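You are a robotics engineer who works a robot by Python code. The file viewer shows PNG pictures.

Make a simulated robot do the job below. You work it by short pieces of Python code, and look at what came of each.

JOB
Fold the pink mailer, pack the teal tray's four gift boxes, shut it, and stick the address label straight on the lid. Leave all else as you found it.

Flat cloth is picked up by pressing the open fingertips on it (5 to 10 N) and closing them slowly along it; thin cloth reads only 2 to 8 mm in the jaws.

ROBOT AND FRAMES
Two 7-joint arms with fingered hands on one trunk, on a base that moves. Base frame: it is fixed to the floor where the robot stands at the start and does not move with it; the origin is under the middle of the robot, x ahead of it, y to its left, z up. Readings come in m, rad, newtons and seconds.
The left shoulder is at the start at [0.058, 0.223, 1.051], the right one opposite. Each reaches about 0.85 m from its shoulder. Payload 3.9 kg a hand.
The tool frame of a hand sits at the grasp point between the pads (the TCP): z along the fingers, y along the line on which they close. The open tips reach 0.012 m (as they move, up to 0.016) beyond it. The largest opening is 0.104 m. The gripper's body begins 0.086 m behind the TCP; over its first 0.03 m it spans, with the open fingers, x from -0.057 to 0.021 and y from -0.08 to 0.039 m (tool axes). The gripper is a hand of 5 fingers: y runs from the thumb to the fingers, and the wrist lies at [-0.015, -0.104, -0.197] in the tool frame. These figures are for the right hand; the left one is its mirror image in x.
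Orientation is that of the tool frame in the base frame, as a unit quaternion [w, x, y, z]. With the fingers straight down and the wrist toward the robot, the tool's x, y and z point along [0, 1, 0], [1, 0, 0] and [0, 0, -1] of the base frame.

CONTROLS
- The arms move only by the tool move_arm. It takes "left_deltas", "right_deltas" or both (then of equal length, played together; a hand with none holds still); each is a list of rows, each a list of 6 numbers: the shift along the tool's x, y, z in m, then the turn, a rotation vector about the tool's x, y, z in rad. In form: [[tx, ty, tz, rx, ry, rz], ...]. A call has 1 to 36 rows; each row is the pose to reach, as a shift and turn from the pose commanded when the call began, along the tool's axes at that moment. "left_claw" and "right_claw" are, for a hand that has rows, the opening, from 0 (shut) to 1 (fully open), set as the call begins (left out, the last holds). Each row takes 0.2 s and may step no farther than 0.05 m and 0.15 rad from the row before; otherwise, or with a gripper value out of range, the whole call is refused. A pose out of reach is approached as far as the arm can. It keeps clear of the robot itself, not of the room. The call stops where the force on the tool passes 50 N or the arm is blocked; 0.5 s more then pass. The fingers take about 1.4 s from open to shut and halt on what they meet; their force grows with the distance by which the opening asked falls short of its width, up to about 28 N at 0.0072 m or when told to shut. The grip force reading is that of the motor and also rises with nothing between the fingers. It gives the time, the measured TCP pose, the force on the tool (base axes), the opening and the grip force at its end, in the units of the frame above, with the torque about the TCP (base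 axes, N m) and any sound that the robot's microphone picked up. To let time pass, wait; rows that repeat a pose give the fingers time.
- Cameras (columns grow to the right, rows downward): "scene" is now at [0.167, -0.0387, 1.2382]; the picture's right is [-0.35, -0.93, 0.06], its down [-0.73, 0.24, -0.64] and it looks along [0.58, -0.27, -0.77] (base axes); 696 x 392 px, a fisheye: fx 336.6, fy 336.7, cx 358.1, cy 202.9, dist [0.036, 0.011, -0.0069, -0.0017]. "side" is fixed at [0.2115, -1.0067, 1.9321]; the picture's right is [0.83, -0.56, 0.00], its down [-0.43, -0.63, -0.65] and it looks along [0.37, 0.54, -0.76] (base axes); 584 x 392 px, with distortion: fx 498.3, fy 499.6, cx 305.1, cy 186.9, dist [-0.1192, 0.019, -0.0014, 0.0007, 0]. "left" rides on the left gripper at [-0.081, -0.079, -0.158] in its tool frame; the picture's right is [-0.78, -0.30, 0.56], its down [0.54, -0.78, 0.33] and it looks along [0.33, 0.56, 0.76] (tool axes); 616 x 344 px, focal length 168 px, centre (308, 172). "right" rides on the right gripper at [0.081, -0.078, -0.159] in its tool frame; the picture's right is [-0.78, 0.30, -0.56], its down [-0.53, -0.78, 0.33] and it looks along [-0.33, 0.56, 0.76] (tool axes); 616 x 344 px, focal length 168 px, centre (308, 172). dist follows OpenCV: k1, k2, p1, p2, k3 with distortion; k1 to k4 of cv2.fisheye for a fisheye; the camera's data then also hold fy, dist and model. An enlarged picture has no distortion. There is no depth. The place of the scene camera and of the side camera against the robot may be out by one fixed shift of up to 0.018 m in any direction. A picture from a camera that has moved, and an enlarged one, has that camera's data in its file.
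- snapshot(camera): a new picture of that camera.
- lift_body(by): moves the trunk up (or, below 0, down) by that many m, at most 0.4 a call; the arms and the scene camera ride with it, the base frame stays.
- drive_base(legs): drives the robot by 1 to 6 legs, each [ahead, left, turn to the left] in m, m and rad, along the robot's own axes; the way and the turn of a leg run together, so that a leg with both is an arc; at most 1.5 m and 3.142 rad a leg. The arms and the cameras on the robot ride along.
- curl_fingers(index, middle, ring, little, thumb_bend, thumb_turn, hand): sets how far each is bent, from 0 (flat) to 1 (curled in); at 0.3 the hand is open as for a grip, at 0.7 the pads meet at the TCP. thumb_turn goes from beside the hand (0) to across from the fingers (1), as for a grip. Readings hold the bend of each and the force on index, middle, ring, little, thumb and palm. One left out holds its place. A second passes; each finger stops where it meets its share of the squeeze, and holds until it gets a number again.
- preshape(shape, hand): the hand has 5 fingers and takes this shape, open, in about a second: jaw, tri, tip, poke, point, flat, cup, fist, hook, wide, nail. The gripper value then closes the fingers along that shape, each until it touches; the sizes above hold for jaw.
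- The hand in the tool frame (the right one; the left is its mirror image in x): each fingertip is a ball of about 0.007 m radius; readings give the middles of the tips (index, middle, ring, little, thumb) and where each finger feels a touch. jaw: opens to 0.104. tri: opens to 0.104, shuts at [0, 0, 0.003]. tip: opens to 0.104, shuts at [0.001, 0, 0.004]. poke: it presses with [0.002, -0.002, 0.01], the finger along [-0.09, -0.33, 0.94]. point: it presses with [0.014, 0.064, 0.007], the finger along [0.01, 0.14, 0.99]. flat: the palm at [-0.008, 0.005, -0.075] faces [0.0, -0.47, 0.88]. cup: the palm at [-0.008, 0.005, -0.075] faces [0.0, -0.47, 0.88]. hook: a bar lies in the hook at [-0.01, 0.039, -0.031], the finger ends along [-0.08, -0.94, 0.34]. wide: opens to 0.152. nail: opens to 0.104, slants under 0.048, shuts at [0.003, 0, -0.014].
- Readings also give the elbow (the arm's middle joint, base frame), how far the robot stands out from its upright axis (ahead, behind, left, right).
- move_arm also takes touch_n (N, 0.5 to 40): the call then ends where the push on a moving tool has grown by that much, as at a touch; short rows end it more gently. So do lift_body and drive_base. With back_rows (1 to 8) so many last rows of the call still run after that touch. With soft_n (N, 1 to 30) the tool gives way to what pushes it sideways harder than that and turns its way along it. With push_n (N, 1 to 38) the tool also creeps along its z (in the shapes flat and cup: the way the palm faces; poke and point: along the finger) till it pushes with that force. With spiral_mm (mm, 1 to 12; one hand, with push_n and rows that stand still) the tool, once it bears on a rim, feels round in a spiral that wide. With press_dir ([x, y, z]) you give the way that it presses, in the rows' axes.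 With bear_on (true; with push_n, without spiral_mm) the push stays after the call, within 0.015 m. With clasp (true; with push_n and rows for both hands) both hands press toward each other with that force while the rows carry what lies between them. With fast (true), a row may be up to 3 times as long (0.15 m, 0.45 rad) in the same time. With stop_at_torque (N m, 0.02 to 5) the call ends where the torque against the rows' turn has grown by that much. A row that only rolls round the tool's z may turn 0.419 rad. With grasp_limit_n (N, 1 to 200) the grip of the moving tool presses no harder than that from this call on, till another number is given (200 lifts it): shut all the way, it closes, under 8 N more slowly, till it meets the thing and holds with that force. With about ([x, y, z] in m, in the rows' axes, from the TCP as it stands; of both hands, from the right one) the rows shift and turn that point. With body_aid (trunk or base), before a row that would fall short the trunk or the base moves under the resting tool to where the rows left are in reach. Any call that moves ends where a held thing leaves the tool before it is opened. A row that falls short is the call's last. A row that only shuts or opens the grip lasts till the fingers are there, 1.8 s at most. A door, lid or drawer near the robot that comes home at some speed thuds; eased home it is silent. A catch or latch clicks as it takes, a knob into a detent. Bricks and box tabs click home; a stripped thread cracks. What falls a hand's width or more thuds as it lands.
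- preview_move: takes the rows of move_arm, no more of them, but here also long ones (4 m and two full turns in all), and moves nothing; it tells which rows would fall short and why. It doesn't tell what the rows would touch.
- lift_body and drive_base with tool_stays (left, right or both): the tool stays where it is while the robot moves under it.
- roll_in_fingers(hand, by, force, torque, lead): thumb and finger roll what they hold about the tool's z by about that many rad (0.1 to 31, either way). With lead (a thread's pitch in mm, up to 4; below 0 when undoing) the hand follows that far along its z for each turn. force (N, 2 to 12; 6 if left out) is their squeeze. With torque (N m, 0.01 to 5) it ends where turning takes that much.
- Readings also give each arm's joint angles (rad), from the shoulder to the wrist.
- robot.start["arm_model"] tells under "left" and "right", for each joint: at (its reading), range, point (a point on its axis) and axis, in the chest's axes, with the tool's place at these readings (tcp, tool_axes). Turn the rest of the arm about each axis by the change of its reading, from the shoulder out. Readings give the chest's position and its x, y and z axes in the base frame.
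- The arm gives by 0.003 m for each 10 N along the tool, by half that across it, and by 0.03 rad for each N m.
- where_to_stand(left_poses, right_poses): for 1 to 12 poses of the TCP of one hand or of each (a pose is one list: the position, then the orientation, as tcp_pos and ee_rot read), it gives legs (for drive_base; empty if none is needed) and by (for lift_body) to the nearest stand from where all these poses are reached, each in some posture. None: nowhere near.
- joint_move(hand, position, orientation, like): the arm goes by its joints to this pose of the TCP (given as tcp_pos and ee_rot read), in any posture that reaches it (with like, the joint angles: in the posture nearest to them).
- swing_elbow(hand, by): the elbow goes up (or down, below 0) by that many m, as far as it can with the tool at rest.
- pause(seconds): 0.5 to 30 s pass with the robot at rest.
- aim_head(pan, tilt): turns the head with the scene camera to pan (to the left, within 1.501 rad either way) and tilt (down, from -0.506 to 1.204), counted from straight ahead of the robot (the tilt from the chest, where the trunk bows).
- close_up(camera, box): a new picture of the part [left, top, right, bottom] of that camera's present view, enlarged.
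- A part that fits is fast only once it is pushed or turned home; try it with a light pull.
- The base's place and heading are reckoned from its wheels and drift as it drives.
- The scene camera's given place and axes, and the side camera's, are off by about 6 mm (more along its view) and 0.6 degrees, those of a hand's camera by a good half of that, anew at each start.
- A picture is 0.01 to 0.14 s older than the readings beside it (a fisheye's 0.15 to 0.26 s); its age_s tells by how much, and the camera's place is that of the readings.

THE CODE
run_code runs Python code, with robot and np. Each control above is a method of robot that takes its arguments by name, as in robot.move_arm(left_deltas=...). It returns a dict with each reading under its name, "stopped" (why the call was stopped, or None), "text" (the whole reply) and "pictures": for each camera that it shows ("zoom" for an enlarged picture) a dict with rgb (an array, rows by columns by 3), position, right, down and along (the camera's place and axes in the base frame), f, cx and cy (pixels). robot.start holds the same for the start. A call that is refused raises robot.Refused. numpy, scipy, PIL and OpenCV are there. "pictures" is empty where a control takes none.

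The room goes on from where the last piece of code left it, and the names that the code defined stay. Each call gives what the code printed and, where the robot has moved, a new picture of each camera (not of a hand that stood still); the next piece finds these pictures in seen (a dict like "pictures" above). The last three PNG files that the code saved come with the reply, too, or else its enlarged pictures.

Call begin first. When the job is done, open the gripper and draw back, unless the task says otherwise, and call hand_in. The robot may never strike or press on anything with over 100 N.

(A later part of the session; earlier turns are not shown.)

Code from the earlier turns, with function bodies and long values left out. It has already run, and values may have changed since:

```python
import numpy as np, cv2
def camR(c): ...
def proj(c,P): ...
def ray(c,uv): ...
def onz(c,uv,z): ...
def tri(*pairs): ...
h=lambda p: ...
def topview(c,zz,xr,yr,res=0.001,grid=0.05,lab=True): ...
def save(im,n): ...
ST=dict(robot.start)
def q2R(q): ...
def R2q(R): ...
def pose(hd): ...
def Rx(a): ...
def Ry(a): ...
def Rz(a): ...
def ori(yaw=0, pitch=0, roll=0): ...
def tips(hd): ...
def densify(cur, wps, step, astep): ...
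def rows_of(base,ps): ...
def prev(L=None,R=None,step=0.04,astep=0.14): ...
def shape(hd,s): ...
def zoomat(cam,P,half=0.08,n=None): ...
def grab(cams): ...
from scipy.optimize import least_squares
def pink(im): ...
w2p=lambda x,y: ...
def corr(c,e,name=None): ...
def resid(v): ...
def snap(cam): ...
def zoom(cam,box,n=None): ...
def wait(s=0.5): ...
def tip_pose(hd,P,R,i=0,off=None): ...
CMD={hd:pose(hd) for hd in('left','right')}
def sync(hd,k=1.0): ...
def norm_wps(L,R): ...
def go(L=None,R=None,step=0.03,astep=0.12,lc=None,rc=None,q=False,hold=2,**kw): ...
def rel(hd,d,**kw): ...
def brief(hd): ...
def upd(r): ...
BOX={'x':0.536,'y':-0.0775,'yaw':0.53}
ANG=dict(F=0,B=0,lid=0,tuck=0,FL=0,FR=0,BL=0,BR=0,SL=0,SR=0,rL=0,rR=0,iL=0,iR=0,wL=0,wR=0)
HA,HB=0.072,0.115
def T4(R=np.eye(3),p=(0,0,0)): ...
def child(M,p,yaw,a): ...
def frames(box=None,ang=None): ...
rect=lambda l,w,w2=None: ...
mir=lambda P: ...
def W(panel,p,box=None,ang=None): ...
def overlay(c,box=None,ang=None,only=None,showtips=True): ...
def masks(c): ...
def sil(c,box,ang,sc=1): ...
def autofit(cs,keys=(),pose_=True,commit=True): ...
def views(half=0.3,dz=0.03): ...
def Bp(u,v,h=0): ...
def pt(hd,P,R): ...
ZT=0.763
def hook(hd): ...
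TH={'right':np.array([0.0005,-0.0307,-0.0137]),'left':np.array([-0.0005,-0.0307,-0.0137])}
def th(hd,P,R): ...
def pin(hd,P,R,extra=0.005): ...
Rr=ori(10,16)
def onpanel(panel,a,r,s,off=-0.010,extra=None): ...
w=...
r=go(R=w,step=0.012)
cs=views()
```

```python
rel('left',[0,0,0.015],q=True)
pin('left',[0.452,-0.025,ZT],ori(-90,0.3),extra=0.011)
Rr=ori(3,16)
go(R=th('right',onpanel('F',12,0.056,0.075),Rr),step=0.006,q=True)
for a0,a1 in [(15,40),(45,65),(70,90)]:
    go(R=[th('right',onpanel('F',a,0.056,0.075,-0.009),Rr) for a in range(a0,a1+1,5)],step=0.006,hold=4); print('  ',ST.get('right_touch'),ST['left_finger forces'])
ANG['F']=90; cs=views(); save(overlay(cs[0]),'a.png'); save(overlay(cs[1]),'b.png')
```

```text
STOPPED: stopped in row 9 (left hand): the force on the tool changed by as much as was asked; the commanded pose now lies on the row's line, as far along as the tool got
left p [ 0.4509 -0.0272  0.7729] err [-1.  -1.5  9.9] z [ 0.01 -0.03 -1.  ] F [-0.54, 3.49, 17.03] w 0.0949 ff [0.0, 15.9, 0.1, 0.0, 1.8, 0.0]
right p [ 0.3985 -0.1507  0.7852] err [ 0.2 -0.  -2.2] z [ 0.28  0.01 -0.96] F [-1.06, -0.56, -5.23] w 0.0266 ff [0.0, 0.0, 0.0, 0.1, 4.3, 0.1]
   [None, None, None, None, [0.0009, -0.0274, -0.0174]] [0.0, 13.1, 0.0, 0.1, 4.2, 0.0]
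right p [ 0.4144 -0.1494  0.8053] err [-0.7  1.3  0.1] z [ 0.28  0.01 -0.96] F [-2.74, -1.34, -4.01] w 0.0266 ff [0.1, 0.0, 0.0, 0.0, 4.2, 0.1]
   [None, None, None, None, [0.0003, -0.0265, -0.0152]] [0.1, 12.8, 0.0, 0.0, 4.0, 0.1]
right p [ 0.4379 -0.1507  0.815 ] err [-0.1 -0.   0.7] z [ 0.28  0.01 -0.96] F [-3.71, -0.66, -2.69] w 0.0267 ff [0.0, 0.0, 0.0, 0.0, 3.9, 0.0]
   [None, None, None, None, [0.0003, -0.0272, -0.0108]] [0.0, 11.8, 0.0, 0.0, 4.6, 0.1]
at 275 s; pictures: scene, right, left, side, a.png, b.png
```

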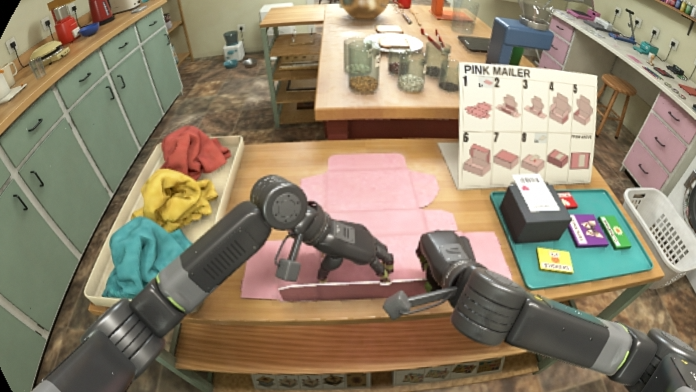

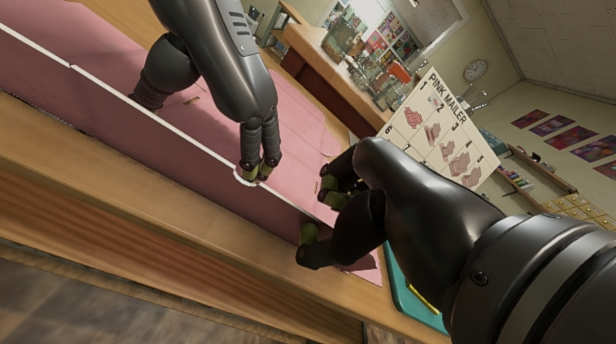

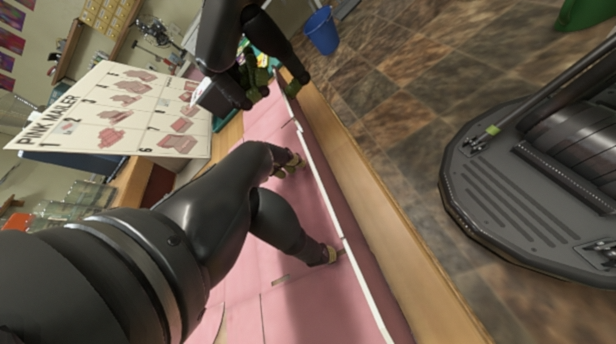

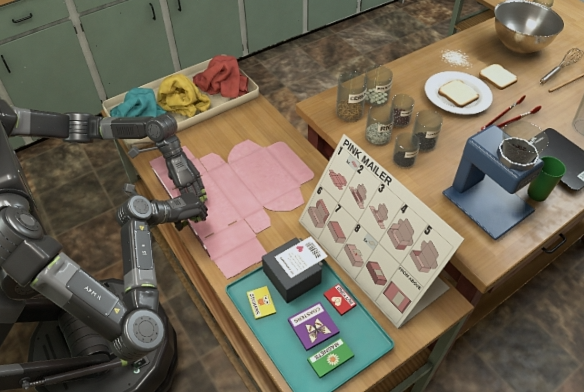

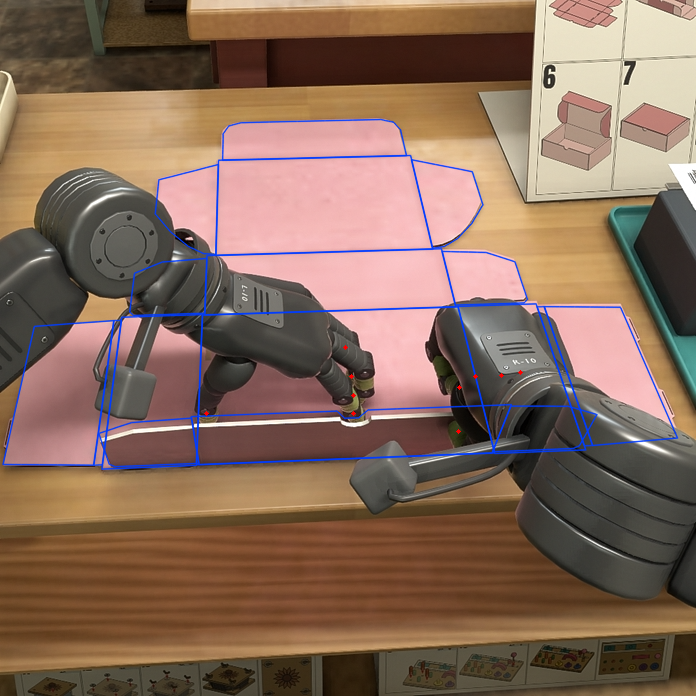

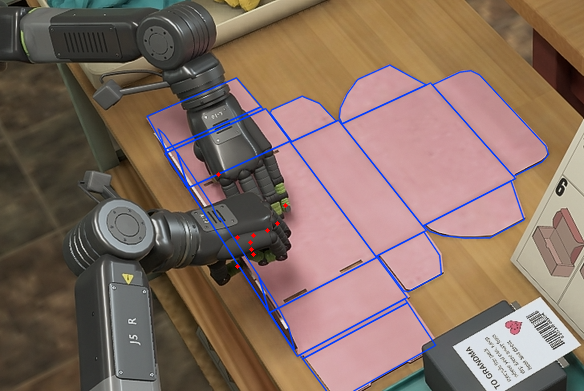

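```python
def fitpts(obs,keys,pose_=False,commit=True):
    pk=['x','y','yaw'] if pose_ else []
    def un(x):
        b=dict(BOX); b.update(zip(pk,map(float,x))); return b,dict(zip(keys,map(float,x[len(pk):])))
    def res(x):
        b,a=un(x); return np.concatenate([proj(c,W(pn,p,b,a))[0]-uv for c,uv,pn,p in obs])
    s=least_squares(res,[BOX[k] for k in pk]+[ANG[k] for k in keys],x_scale=[0.001,0.001,1][:len(pk)]+[1]*len(keys)); b,a=un(s.x)
    if commit: BOX.update(b); ANG.update(a)
    print({k:round(x,4) for k,x in b.items()},{k:round(x,1) for k,x in a.items()},'res',s.fun.round(1))
fitpts([(cs[0],(197,423),'F',(0.07,-0.113,-0.0015))],['F'])
go(R=[th('right',onpanel('F',a,0.056,0.075,-0.009),Rr) for a in range(85,49,-5)],step=0.006,hold=4)
wait(2)
cs=views(); ANG['F']=65; autofit(cs,['F']); save(overlay(cs[0]),'a.png')
```

```text
{'x': 0.4856, 'y': -0.0769, 'yaw': 0.0395} {'F': 87.0} res [-6.5 -0.3]
right p [ 0.4044 -0.1512  0.7955] err [ 0.2 -0.4  0.1] z [ 0.28  0.01 -0.96] F [-0.01, -0.01, -0.02] w 0.0253 ff [0.0, 0.0, 0.0, 0.1, 0.0, 0.1]
{'x': 0.4868, 'y': -0.0778, 'yaw': 0.5669} {'F': 60.0}
at 283 s; pictures: scene, right, side, a.png
```

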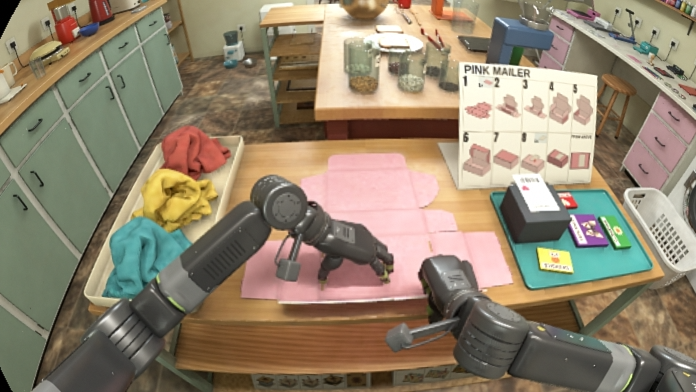

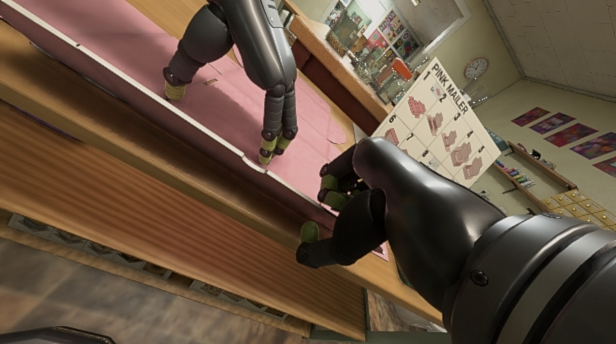

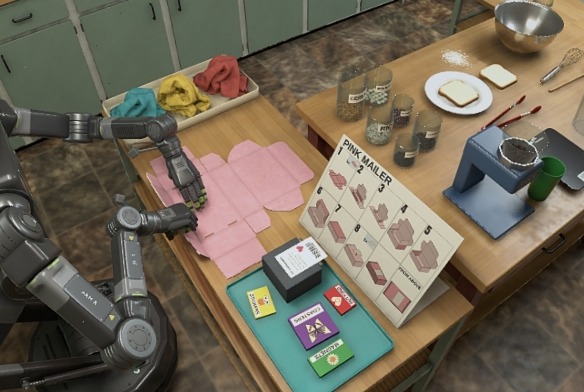

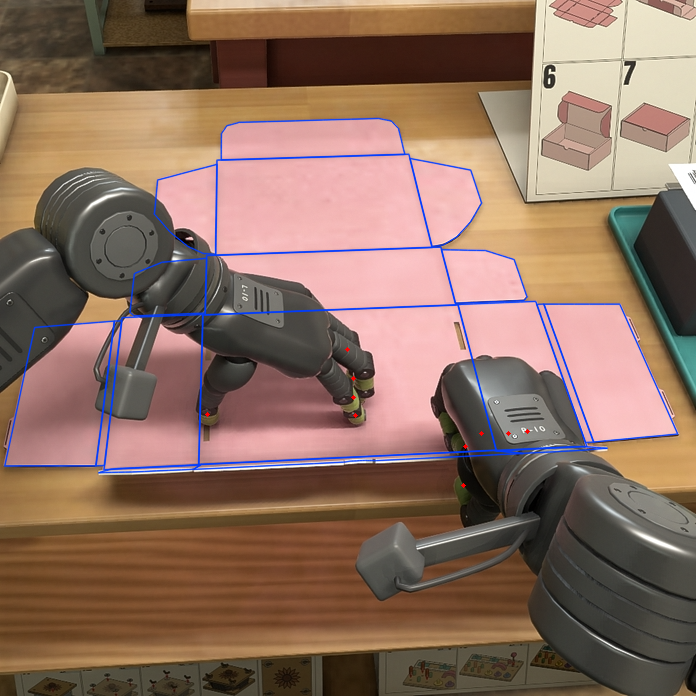

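```python
rel('left',[0,0,0.02],q=True)
pin('left',[0.495,-0.02,ZT],ori(-89.5,0.6),extra=0.011)
Rr=ori(1,12)
go(R=[th('right',onpanel('F',a,0.056,0.075,-0.008),Rr) for a in range(55,101,5)],step=0.006,hold=3); print('  ',ST.get('right_touch'),ST['left_finger forces'])
go(R=[th('right',onpanel('F',a,0.056,0.075,-0.008),Rr) for a in [105,110,115,120,122]],step=0.006,hold=6); print('  ',ST.get('right_touch'),ST['left_finger forces'])
ANG['F']=120; cs=views(); save(overlay(cs[0]),'a.png')
go(R=[th('right',onpanel('F',a,0.056,0.075,-0.009),Rr) for a in range(115,69,-5)],step=0.006,hold=4)
wait(2)
cs=views(); ANG['F']=90; save(overlay(cs[0]),'b.png')
```

```text
STOPPED: stopped in row 9 (left hand): the force on the tool changed by as much as was asked; the commanded pose now lies on the row's line, as far along as the tool got
left p [ 0.4944 -0.0212  0.7718] err [-1.1  1.1  9.5] z [ 0.02 -0.03 -1.  ] F [-0.26, 2.93, 17.26] w 0.0936 ff [0.0, 11.9, 0.0, 0.0, 5.9, 0.0]
right p [ 0.4516 -0.1525  0.8133] err [1.3 1.  0.8] z [ 0.21 -0.   -0.98] F [-3.85, -1.01, -1.07] w 0.0263 ff [0.1, 0.0, 0.0, 0.0, 3.8, 0.0]
   [None, None, None, None, [-0.0019, -0.0277, -0.0059]] [0.1, 12.2, 0.0, 0.0, 4.7, 0.0]
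right p [ 0.4721 -0.1539  0.8087] err [ 0.8 -0.7  1. ] z [ 0.21 -0.   -0.98] F [-4.5, -0.13, 0.63] w 0.0263 ff [0.0, 0.0, 0.1, 0.0, 4.1, 0.0]
   [None, None, None, None, [-0.002, -0.028, -0.005]] [0.1, 11.8, 0.0, 0.1, 4.6, 0.0]
right p [ 0.4218 -0.154   0.8069] err [ 0.7 -0.2  1. ] z [ 0.21 -0.   -0.98] F [0.2, -0.07, 0.39] w 0.0251 ff [0.2, 0.0, 0.1, 0.1, 0.0, 0.0]
at 308 s; pictures: scene, right, left, side, a.png, b.png
```

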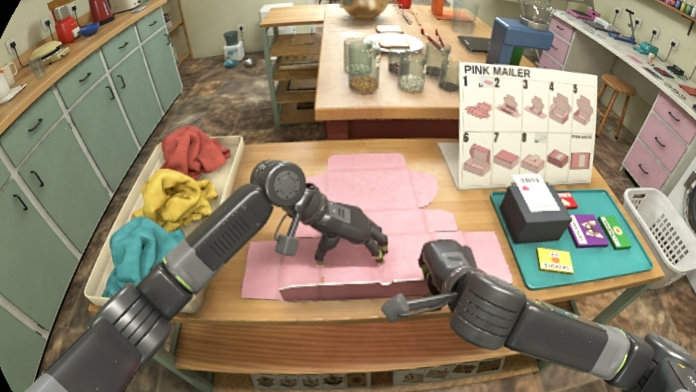

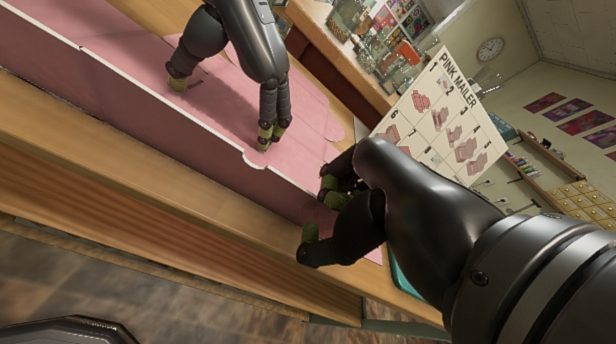

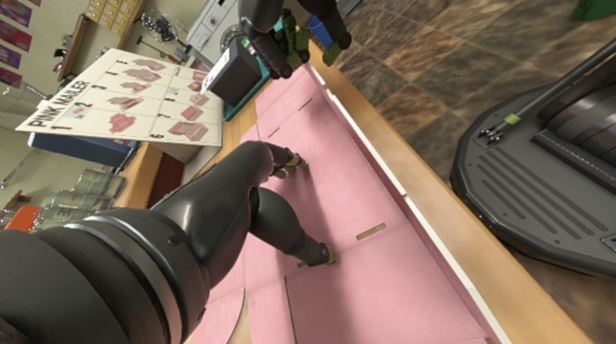

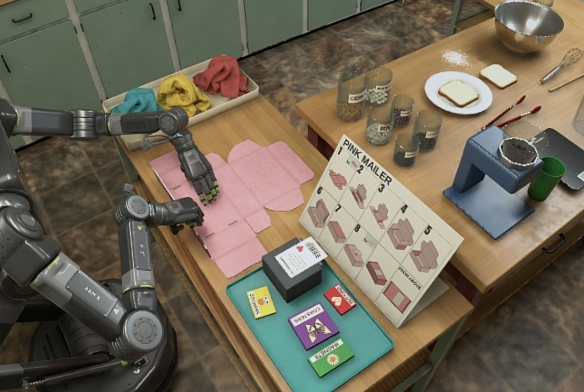

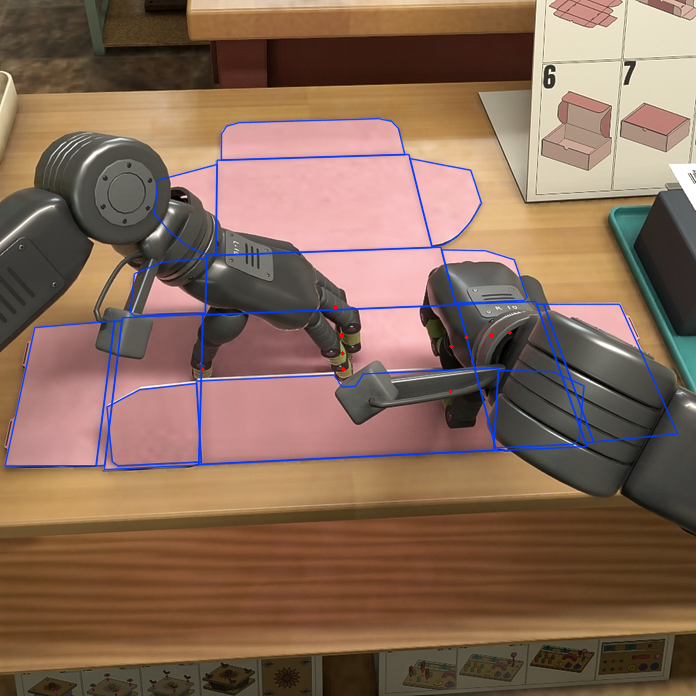

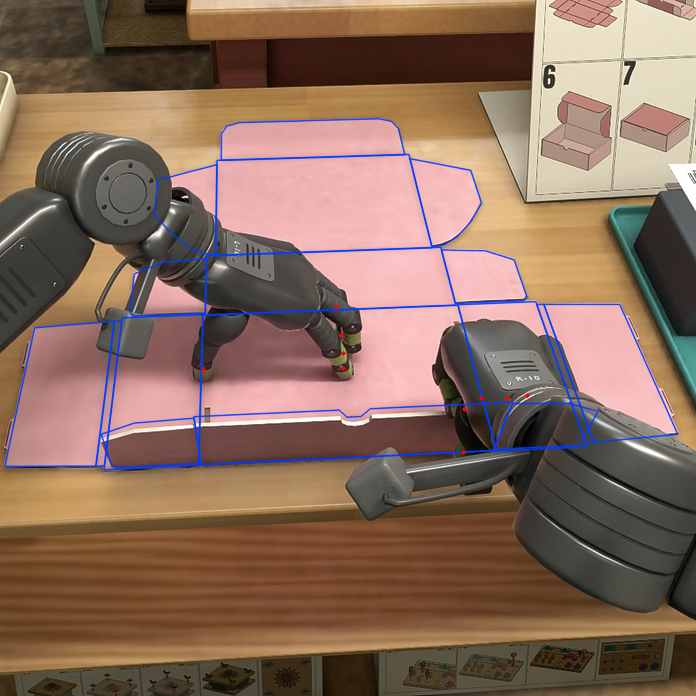

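```python
go(R=[th('right',onpanel('F',a,0.056,0.075,-0.008),Rr) for a in list(range(75,126,5))+[128]],step=0.006,hold=6); print('  ',ST.get('right_touch'),ST['left_finger forces'])
go(R=[th('right',onpanel('F',a,0.056,0.075,-0.009),Rr) for a in range(120,69,-5)],step=0.006,hold=1)
rel('right',[0.02,-0.09,0.05],q=True)
wait(1)
c=zoomat('scene',Bp(-0.07,0.03,0.03),0.17); save(overlay(c),'a.png'); cA=c
c=zoomat('left',Bp(-0.07,0.08,0.03),0.08); save(overlay(c),'b.png')
```

```text
right p [ 0.4746 -0.1528  0.8051] err [-2.   0.4  0.1] z [ 0.21 -0.   -0.98] F [-3.97, -0.59, 0.79] w 0.0251 ff [0.1, 0.1, 0.0, 0.1, 3.7, 0.0]
   [None, None, None, None, [-0.0028, -0.0274, -0.0058]] [0.1, 12.2, 0.0, 0.0, 4.7, 0.1]
right p [ 0.4188 -0.1541  0.807 ] err [-2.  -0.4  1.5] z [ 0.21  0.   -0.98] F None w 0.0244 ff [0.0, 4.9, 0.0, 0.0, 0.0, 0.1]
at 322 s; pictures: scene, right, side, a.png, b.png
```

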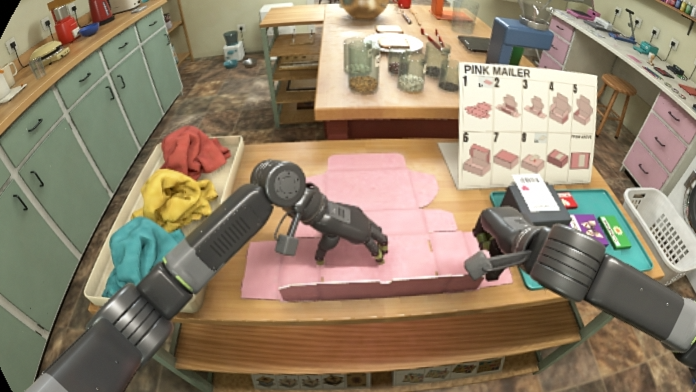

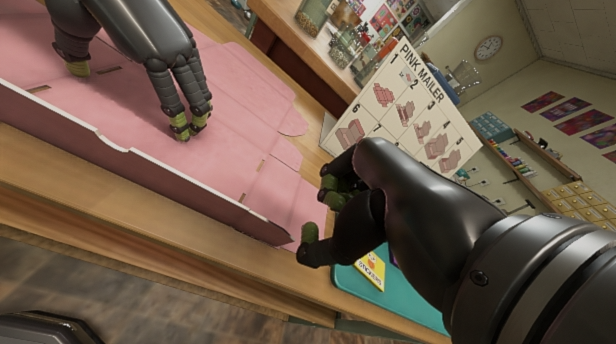

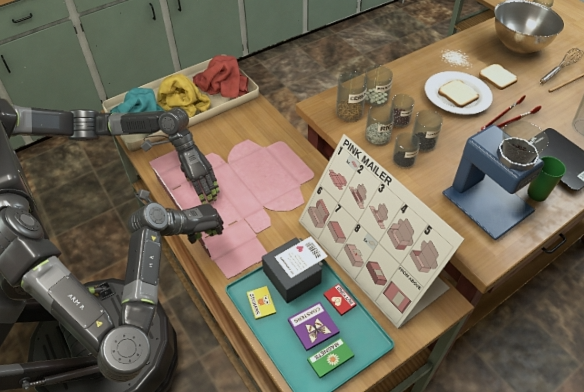

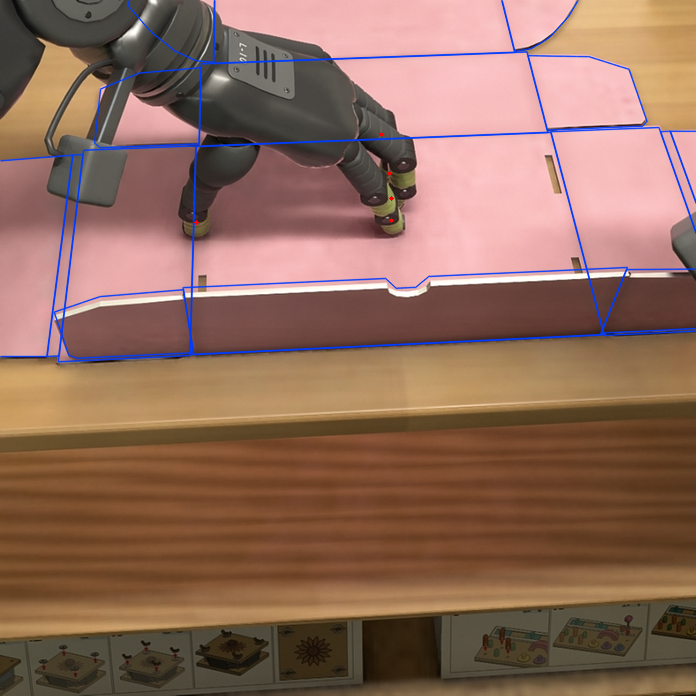

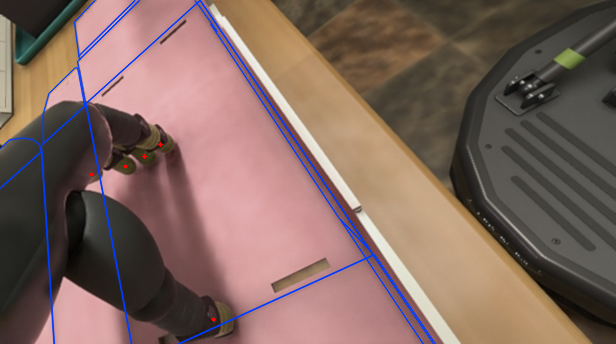

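```python
ANG['F']=88
rel('right',[0.02,0,0.05],q=True)
shape('right','jaw'); go(R=CMD['right'],rc=0.4,q=True)
rel('left',[0,0,0.03],q=True)
Rl=ori(-98,-2)
def jaw_mid(hd,P,R): return tip_pose(hd,P,R,off=[0.011 if hd=='left' else -0.011,0.059,0.004])
p,_=jaw_mid('left',Bp(0.107,0.07,0.006),Rl); print(p)
def pinchF(a,pitch,v=-0.02):
    # base turned by a about the back crease
    P=Bp(HA,v,0)+Rz(BOX['yaw'])@Ry(a)@np.array([-2*HA-0.003,0,0.053])
    return (P,ori(BOX['yaw'],pitch))
prev(L=[(p+[0,0,0.03],Rl),(p,Rl)],R=[pinchF(0,3),pinchF(55,-45)])
pin('left',[p[0],p[1],ZT],Rl,extra=0.011)
P,R=pinchF(0,3)
go(R=[(P+[0,0,0.06],R),(P,R)],step=0.015)
print(tips('right'))
cs=views(); save(overlay(cs[0]),'a.png')
```

```text
[0.5904 0.053  0.7751]
every row is in reach
left fingertips at the last pose, as now bent (base frame): [[0.578, -0.003, 0.768], [0.595, -0.007, 0.767], [0.61, -0.009, 0.771], [0.627, -0.009, 0.79], [0.599, 0.113, 0.773]]
right fingertips at the last pose, as now bent (base frame): [[0.533, -0.094, 0.893], [0.534, -0.111, 0.892], [0.537, -0.127, 0.894], [0.547, -0.142, 0.902], [0.494, -0.101, 0.933]]
STOPPED: stopped in row 8 (left hand): the force on the tool changed by as much as was asked; the commanded pose now lies on the row's line, as far along as the tool got
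left p [0.5905 0.0527 0.7734] err [-0.4 -1.5  6.7] z [ 0.01 -0.   -1.  ] F [-2.53, 5.24, 18.39] w 0.1015 ff [0.1, 19.0, 0.0, 0.0, 0.0, 0.0]
right p [ 0.41   -0.0983  0.817 ] err [-1.4  0.2  0.7] z [ 0.05 -0.   -1.  ] F [-0.12, 0.08, -0.28] w 0.0429 ff [0.0, 0.1, 0.0, 0.1, 0.0, 0.0]
[[ 0.4374 -0.0924  0.8144]
 [ 0.4382 -0.109   0.8138]
 [ 0.4393 -0.124   0.8187]
 [ 0.4398 -0.1401  0.8305]
 [ 0.3815 -0.0985  0.8126]]
at 340 s; pictures: scene, right, left, side, a.png
```

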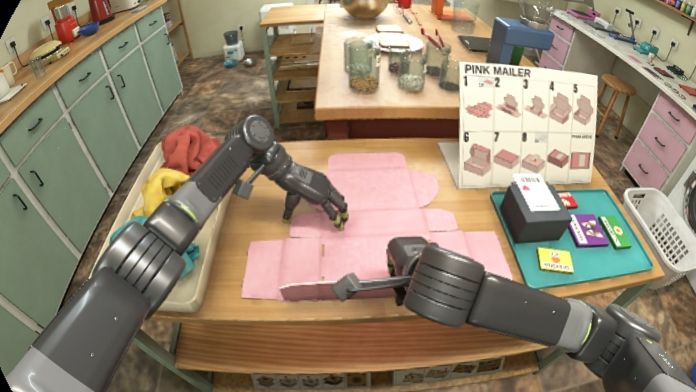

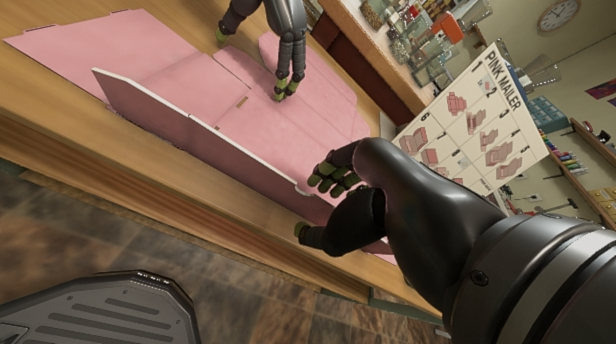

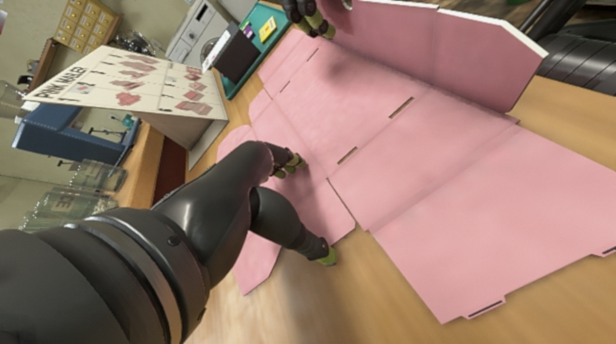

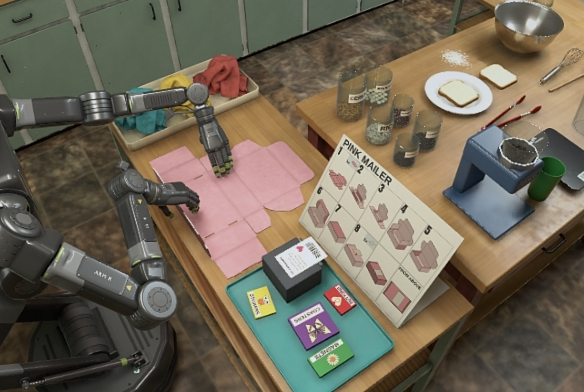

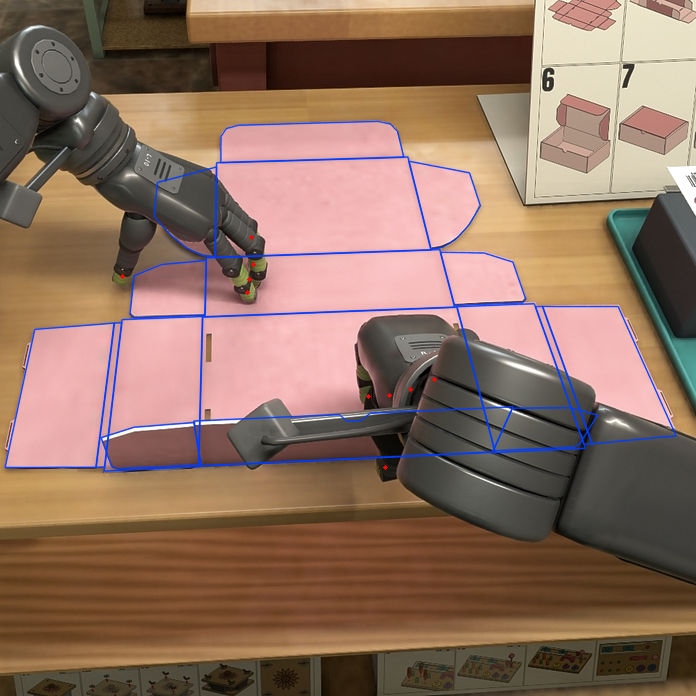

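```python
go(R=CMD['right'],rc=0.0,grasp_limit_n=12,hold=5); print(ST.get('right_touch'))
go(R=[pinchF(a,3-a*48/55) for a in range(4,29,4)],step=0.008,hold=4); print(ST.get('right_touch'),ST['left_finger forces'])
cs=views(); save(cs[1]['rgb'],'a.png')
```

```text
right p [ 0.4102 -0.0982  0.8169] err [-1.2  0.3  0.6] z [ 0.05 -0.   -1.  ] F [0.31, 0.14, 0.18] w 0.0005 ff [6.3, 2.6, 0.0, 1.5, 9.5, 0.0]
[[0.0057, 0.0002, 0.0035], [-0.0108, 0.0004, 0.004], None, [-0.0427, -0.0011, -0.0119], [0.0004, -0.004, 0.0015]]
right p [ 0.4553 -0.0972  0.8769] err [ 1.2  1.  -1.9] z [-0.37 -0.   -0.93] F [-1.33, -1.48, -2.08] w 0.0 ff [5.0, 1.6, 0.1, 3.5, 10.9, 0.0]
[[0.0053, -0.0003, 0.0041], [-0.0109, 0.0002, 0.0047], None, [-0.0445, -0.0013, -0.012], [0.0001, -0.0029, 0.003]] [0.1, 19.3, 0.0, 0.0, 0.1, 0.0]
at 347 s; pictures: scene, right, side, a.png
```

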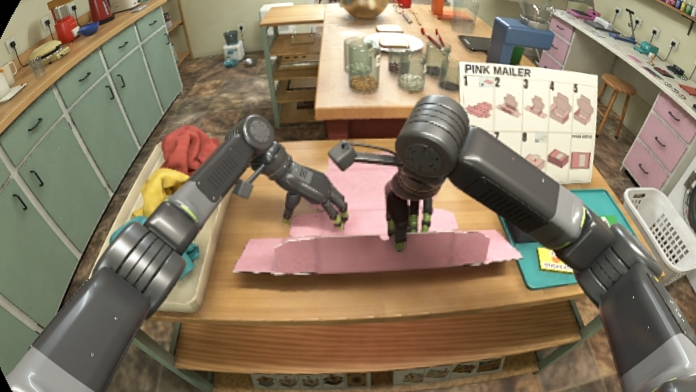

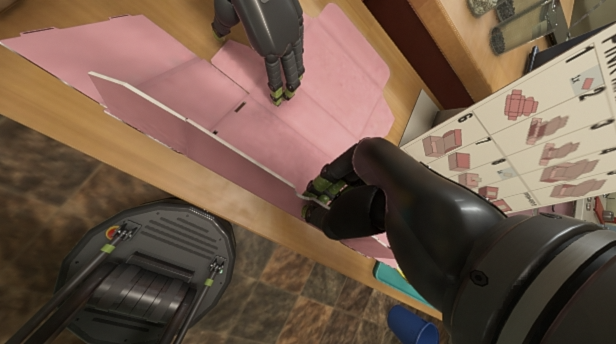

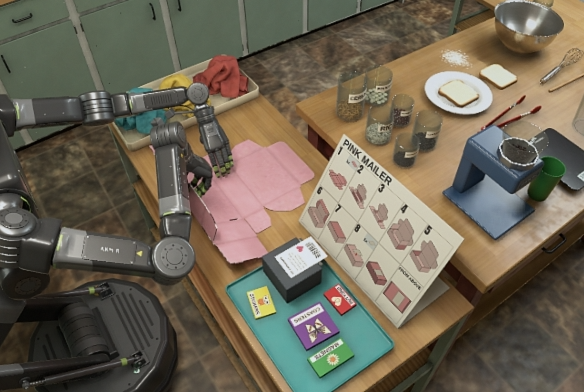

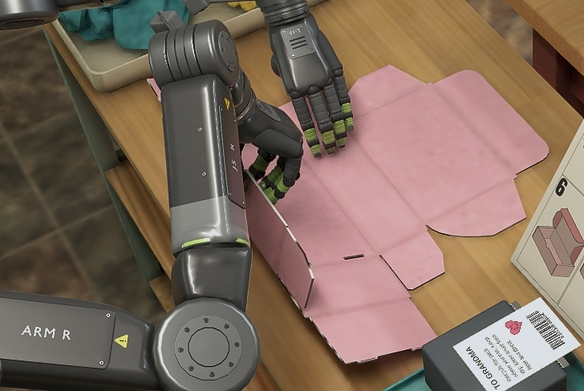

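```python
go(R=[pinchF(a,3-a*48/55) for a in list(range(31,59,3))],step=0.008,hold=4); print(ST.get('right_touch'),ST['left_finger forces'],ST['right_joint angles'])
cs=views(); save(cs[1]['rgb'],'a.png');save(cs[0]['rgb'],'b.png'); save(snap('left')['rgb'],'c.png')
```

```text
right p [ 0.5272 -0.0962  0.9156] err [ 1.1  1.2 -0.1] z [-0.74 -0.01 -0.67] F [-1.91, -3.28, -0.93] w 0.0 ff [3.9, 1.6, 0.7, 3.9, 10.6, 0.0]
[[0.0051, -0.0005, 0.0037], [-0.0113, -0.0015, 0.0024], [-0.0271, -0.0017, -0.0011], [-0.0433, 0.0, -0.0124], [0.0003, -0.0039, 0.0033]] [0.0, 18.8, 0.0, 0.0, 0.0, 0.0] [1.504, 0.23, -1.237, 0.934, 1.395, -1.868, 0.668]
at 352 s; pictures: scene, right, side, a.png, b.png, c.png
```

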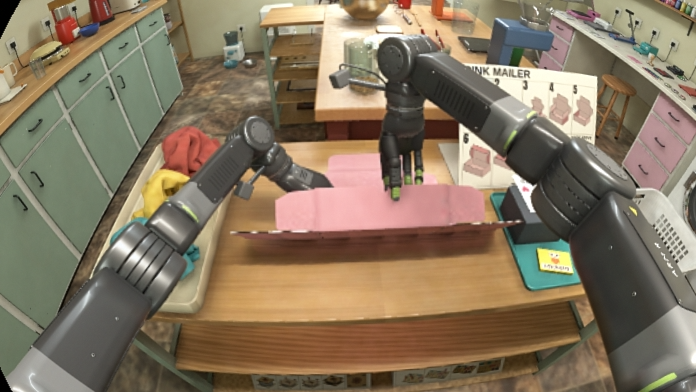

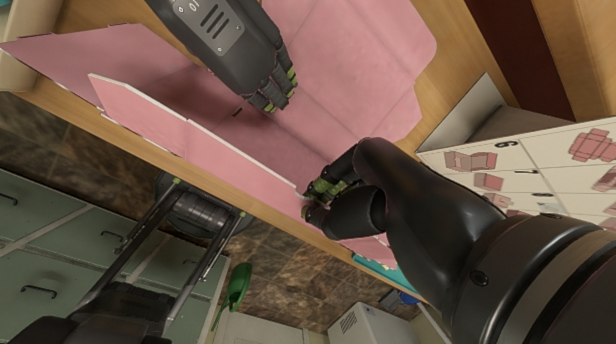

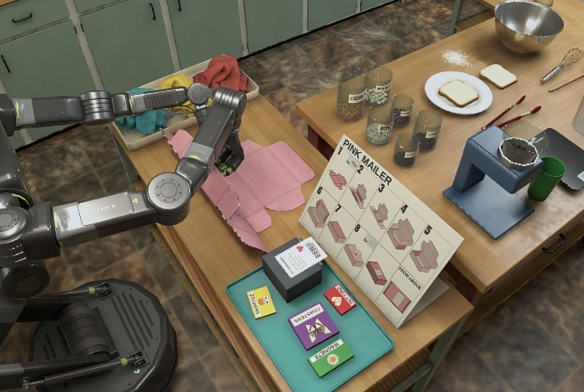

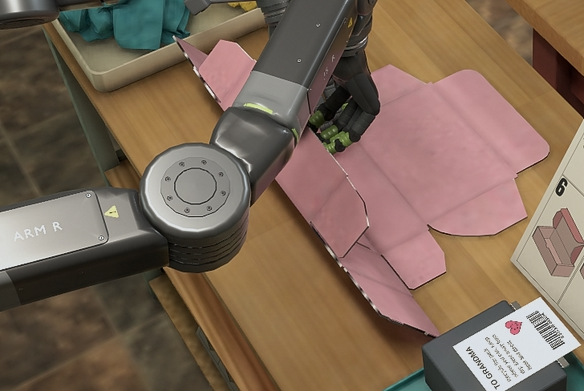

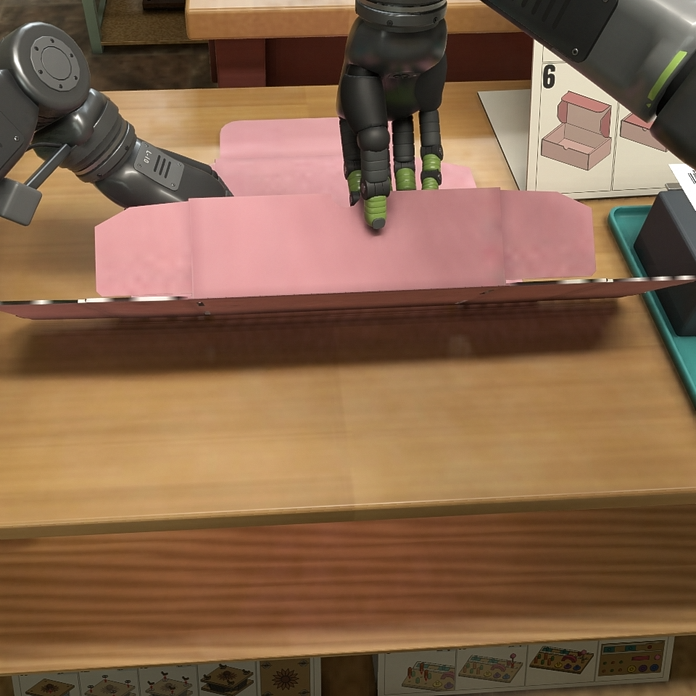

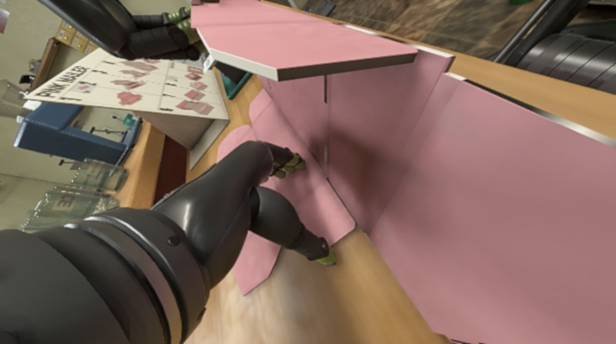

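```python
go(R=[pinchF(a,-48-(a-58)*0.5) for a in [60,62,64,66]],step=0.008,hold=4); print(ST.get('right_touch'),ST['left_finger forces'],ST['left_wrist_force'])
go(R=[pinchF(a,max(3-a*48/55,-52)) for a in range(63,37,-3)],step=0.008,hold=4)
rel('left',[0,0,0.025],q=True)
go(L=[(CMD['left'][0]+[0.0,0.13,0.07],None),([0.55,0.22,0.93],ori(-70))])
go(R=[pinchF(a,3-a*48/55) for a in range(36,-1,-3)],step=0.008,hold=4)
ANG['B']=35; cs=views(); autofit(cs,['B','lid']); save(overlay(cs[0]),'a.png'); save(overlay(cs[1]),'b.png')
```

```text
right p [ 0.5497 -0.0963  0.9193] err [2.1 0.9 0.5] z [-0.79 -0.01 -0.61] F [-1.6, -4.15, 0.48] w 0.0 ff [3.3, 0.7, 0.8, 4.6, 11.0, 0.1]
[[0.0055, -0.0009, 0.0037], [-0.0106, -0.0015, 0.0032], [-0.0273, -0.0006, -0.0008], [-0.0426, -0.0002, -0.0118], [-0.0004, -0.0039, 0.0029]] [0.0, 18.4, 0.1, 0.0, 0.0, 0.0] [-1.9, 4.5, 18.0]
right p [ 0.4796 -0.0987  0.8963] err [ 1.5 -0.8 -0.4] z [-0.52 -0.   -0.85] F [-1.01, -1.54, -0.09] w 0.0 ff [3.8, 1.5, 1.3, 3.8, 10.9, 0.0]
left p [0.5491 0.2204 0.9284] err [-0.6  0.3 -1.1] z [ 0.  0. -1.] F [-0.16, 0.26, -0.12] w 0.1015 ff [0.0, 0.1, 0.0, 0.0, 0.0, 0.0]
right p [ 0.4145 -0.0966  0.8164] err [2.5 2.  0.4] z [ 0.05 -0.   -1.  ] F [-0.23, -0.52, 1.36] w 0.0003 ff [7.0, 2.0, 0.5, 0.8, 10.2, 0.0]
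{'x': 0.4869, 'y': -0.0852, 'yaw': -6.5162} {'B': 25.1, 'lid': 8.5}
at 368 s; pictures: scene, right, left, side, a.png, b.png
```

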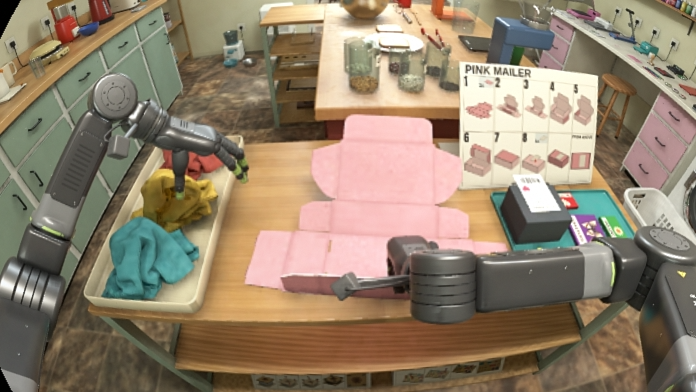

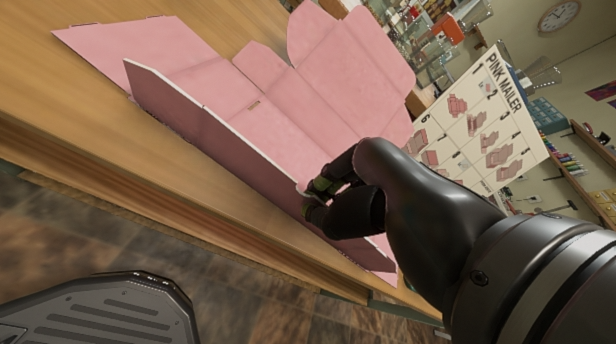

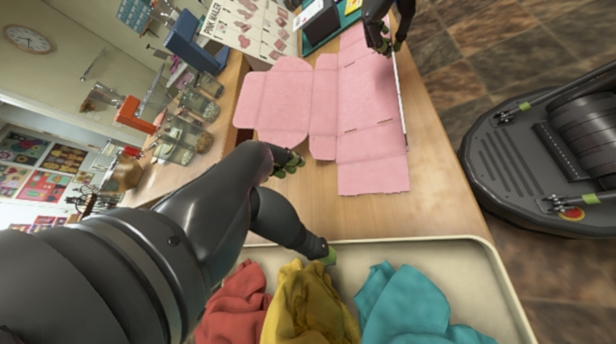

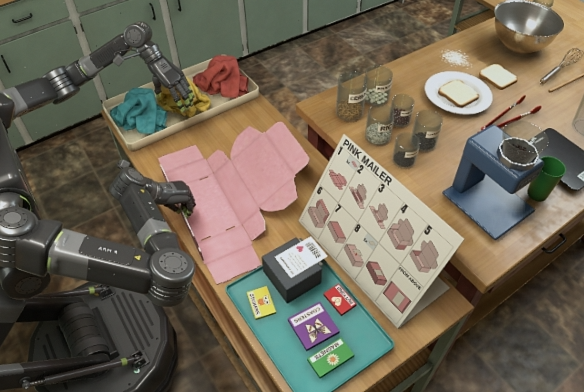

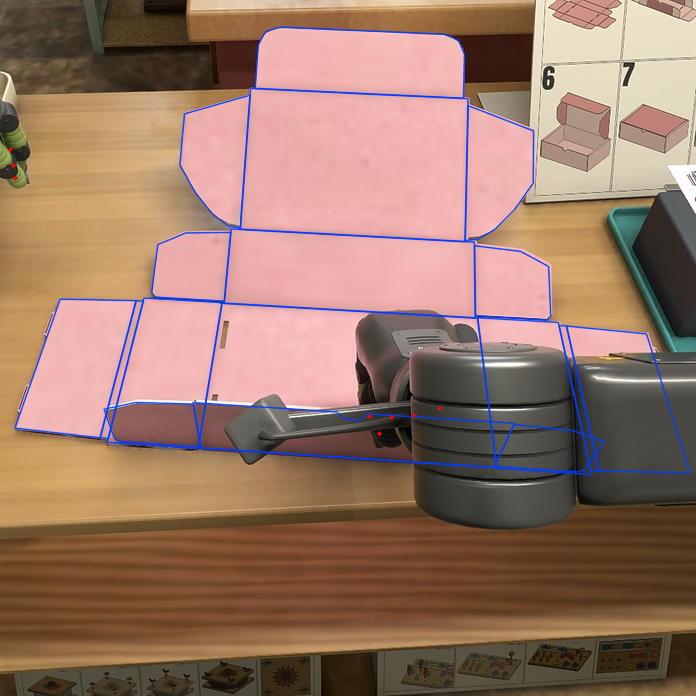

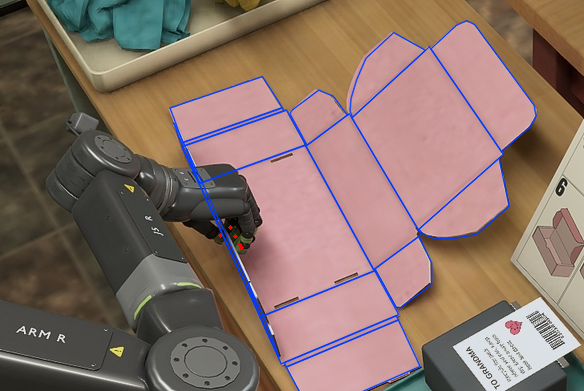

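```python
def movebox(hd,x,y,yaw,lift=0.0,**kw):
    p,R=CMD[hd]; D=Rz(yaw-BOX['yaw']); c0=np.array([BOX['x'],BOX['y'],0]); p1=D@(p-c0)+[x,y,0]
    w=[(p1,D@R)] if not lift else [(p+[0,0,lift],R),(p1+[0,0,lift],D@R),(p1,D@R)]
    go(**{hd[0].upper():w},step=0.008,astep=0.04,**kw); BOX.update(x=x,y=y,yaw=yaw)
movebox('right',0.48,-0.072,0)
cs=views(); autofit(cs,['B','lid']); save(overlay(cs[0]),'a.png')
JM={'left':np.array([0.011,0.059,0.004]),'right':np.array([-0.011,0.059,0.004])}
def lidL(a,r=0.155,v=0.108,off=-0.009,cap=95,tilt=-18):
    P=W('B',(r,v,off),ang={'B':a}); Fm=frames(ang={'B':min(a,cap)})['B'][:3,:3]
    R=Fm@np.array([[-1,0,0],[0,0,-1],[0,-1,0.]]).T@Rx(tilt*-1)
    return tip_pose('left',P,R,off=JM['left'])
for a in (25,60,95,130):
    p,R=lidL(a); print(a,p,R[:,1],R[:,2],'wrist',p+R@[0.015,-0.104,-0.197],'thumb',p+R@[0,-0.06,0.002])
```

```text
right p [ 0.4088 -0.0944  0.8172] err [ 1.6 -0.6  1.2] z [ 0.05  0.   -1.  ] F [1.21, -0.87, 2.71] w 0.0006 ff [9.5, 1.8, 0.1, 0.0, 10.3, 0.0]
{'x': 0.4847, 'y': -0.0827, 'yaw': -6.3209} {'B': 30.0, 'lid': 1.2}
25 [0.7008 0.0242 0.8747] [ 0.3655 -0.3514 -0.8619] [-0.2345 -0.9309  0.2801] wrist [0.6955 0.2456 0.9029] thumb [0.6784 0.0434 0.927 ]
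60 [0.6135 0.0338 0.9297] [ 0.7846 -0.3978 -0.4755] [-0.3707 -0.9158  0.1545] wrist [0.5975 0.2564 0.9357] thumb [0.5657 0.0559 0.9585]
95 [0.5107 0.0452 0.9244] [ 0.9077 -0.4114  0.0829] [-0.4107 -0.9114 -0.0269] wrist [0.4985 0.2674 0.9061] thumb [0.4555 0.0681 0.9193]
130 [0.4231 0.0549 0.8937] [ 0.9077 -0.4114  0.0829] [-0.4107 -0.9114 -0.0269] wrist [0.4109 0.2771 0.8754] thumb [0.3678 0.0778 0.8887]
at 370 s; pictures: scene, right, side, a.png
```

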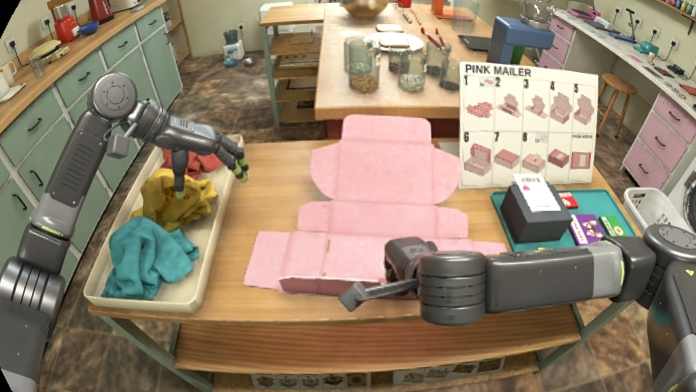

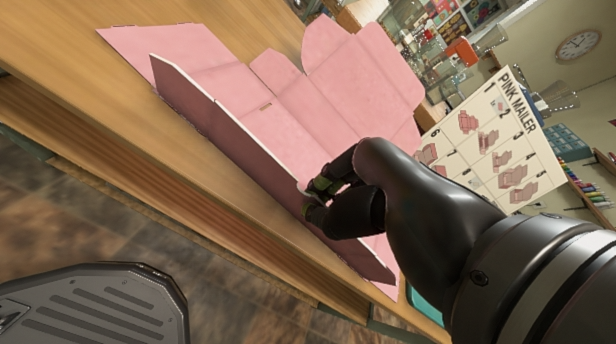

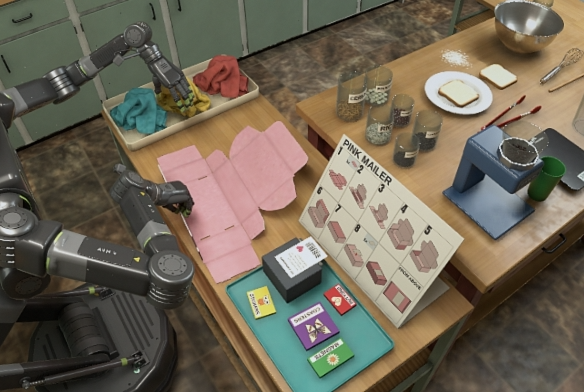

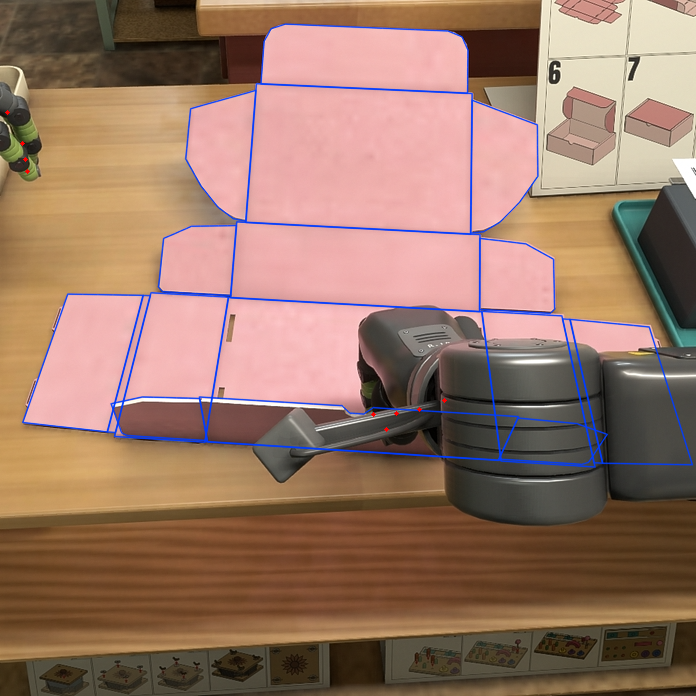

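```python
rel('right',[0,0,0.004],q=True)
movebox('right',0.455,-0.072,0)
rel('right',[0,0,-0.003])
cs=views(); autofit(cs,['B','lid']); save(overlay(cs[0]),'a.png')
w=[lidL(20,0.135,0.21,tilt=-15),lidL(20,0.135,0.108,tilt=-15)]+[lidL(a,0.135,tilt=-15) for a in (40,60,80,100,115,130)]
prev(L=w)
for p,R in w: print(p,'wrist',p+R@[0.015,-0.104,-0.197],'little',p+R@[0.058,0.074,-0.02])
```

```text
right p [ 0.3818 -0.0906  0.8194] err [ 2.6  0.9 -0.6] z [ 0.05  0.01 -1.  ] F [-0.36, 0.0, 0.12] w 0.0001 ff [7.6, 2.0, 0.1, 0.0, 9.7, 0.0]
right p [ 0.381  -0.0913  0.8176] err [1.8 0.2 0.6] z [ 0.05  0.01 -1.  ] F [0.2, -0.33, 0.23] w 0.0001 ff [7.9, 1.7, 0.0, 0.0, 9.3, 0.1]
{'x': 0.4496, 'y': -0.0681, 'yaw': 3.8226} {'B': 29.3, 'lid': 2.0}
left hand would fall short: row 1 (row 1: the arm is stretched; short by 0.046 m and 1.012 rad; another posture of the arm reaches the last pose; with body_aid the robot looks for a place from which the rows are in reach)
left fingertips at the last pose, as now bent (base frame): [[0.433, 0.04, 0.89], [0.435, 0.039, 0.873], [0.437, 0.043, 0.857], [0.439, 0.062, 0.841], [0.319, 0.063, 0.874]]
[0.627  0.1734 0.8571] wrist [0.5816 0.3881 0.8984] little [0.5988 0.1717 0.7652]
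[0.6338 0.0716 0.8571] wrist [0.5884 0.2863 0.8984] little [0.6056 0.0699 0.7652]
[0.5945 0.069  0.8928] wrist [0.5368 0.2828 0.9211] little [0.5993 0.0695 0.7968]
[0.5452 0.0657 0.9129] wrist [0.4805 0.2791 0.9247] little [0.5825 0.0684 0.8244]
[0.4921 0.0622 0.9149] wrist [0.4264 0.2755 0.9088] little [0.5574 0.0667 0.8445]
[0.4419 0.0588 0.9036] wrist [0.3795 0.2723 0.8843] little [0.5231 0.0644 0.8525]
[0.4076 0.0565 0.8952] wrist [0.3453 0.2701 0.876 ] little [0.4888 0.0621 0.8441]
[0.3767 0.0545 0.8783] wrist [0.3143 0.268  0.859 ] little [0.4579 0.0601 0.8272]
at 373 s; pictures: scene, right, side, a.png
```

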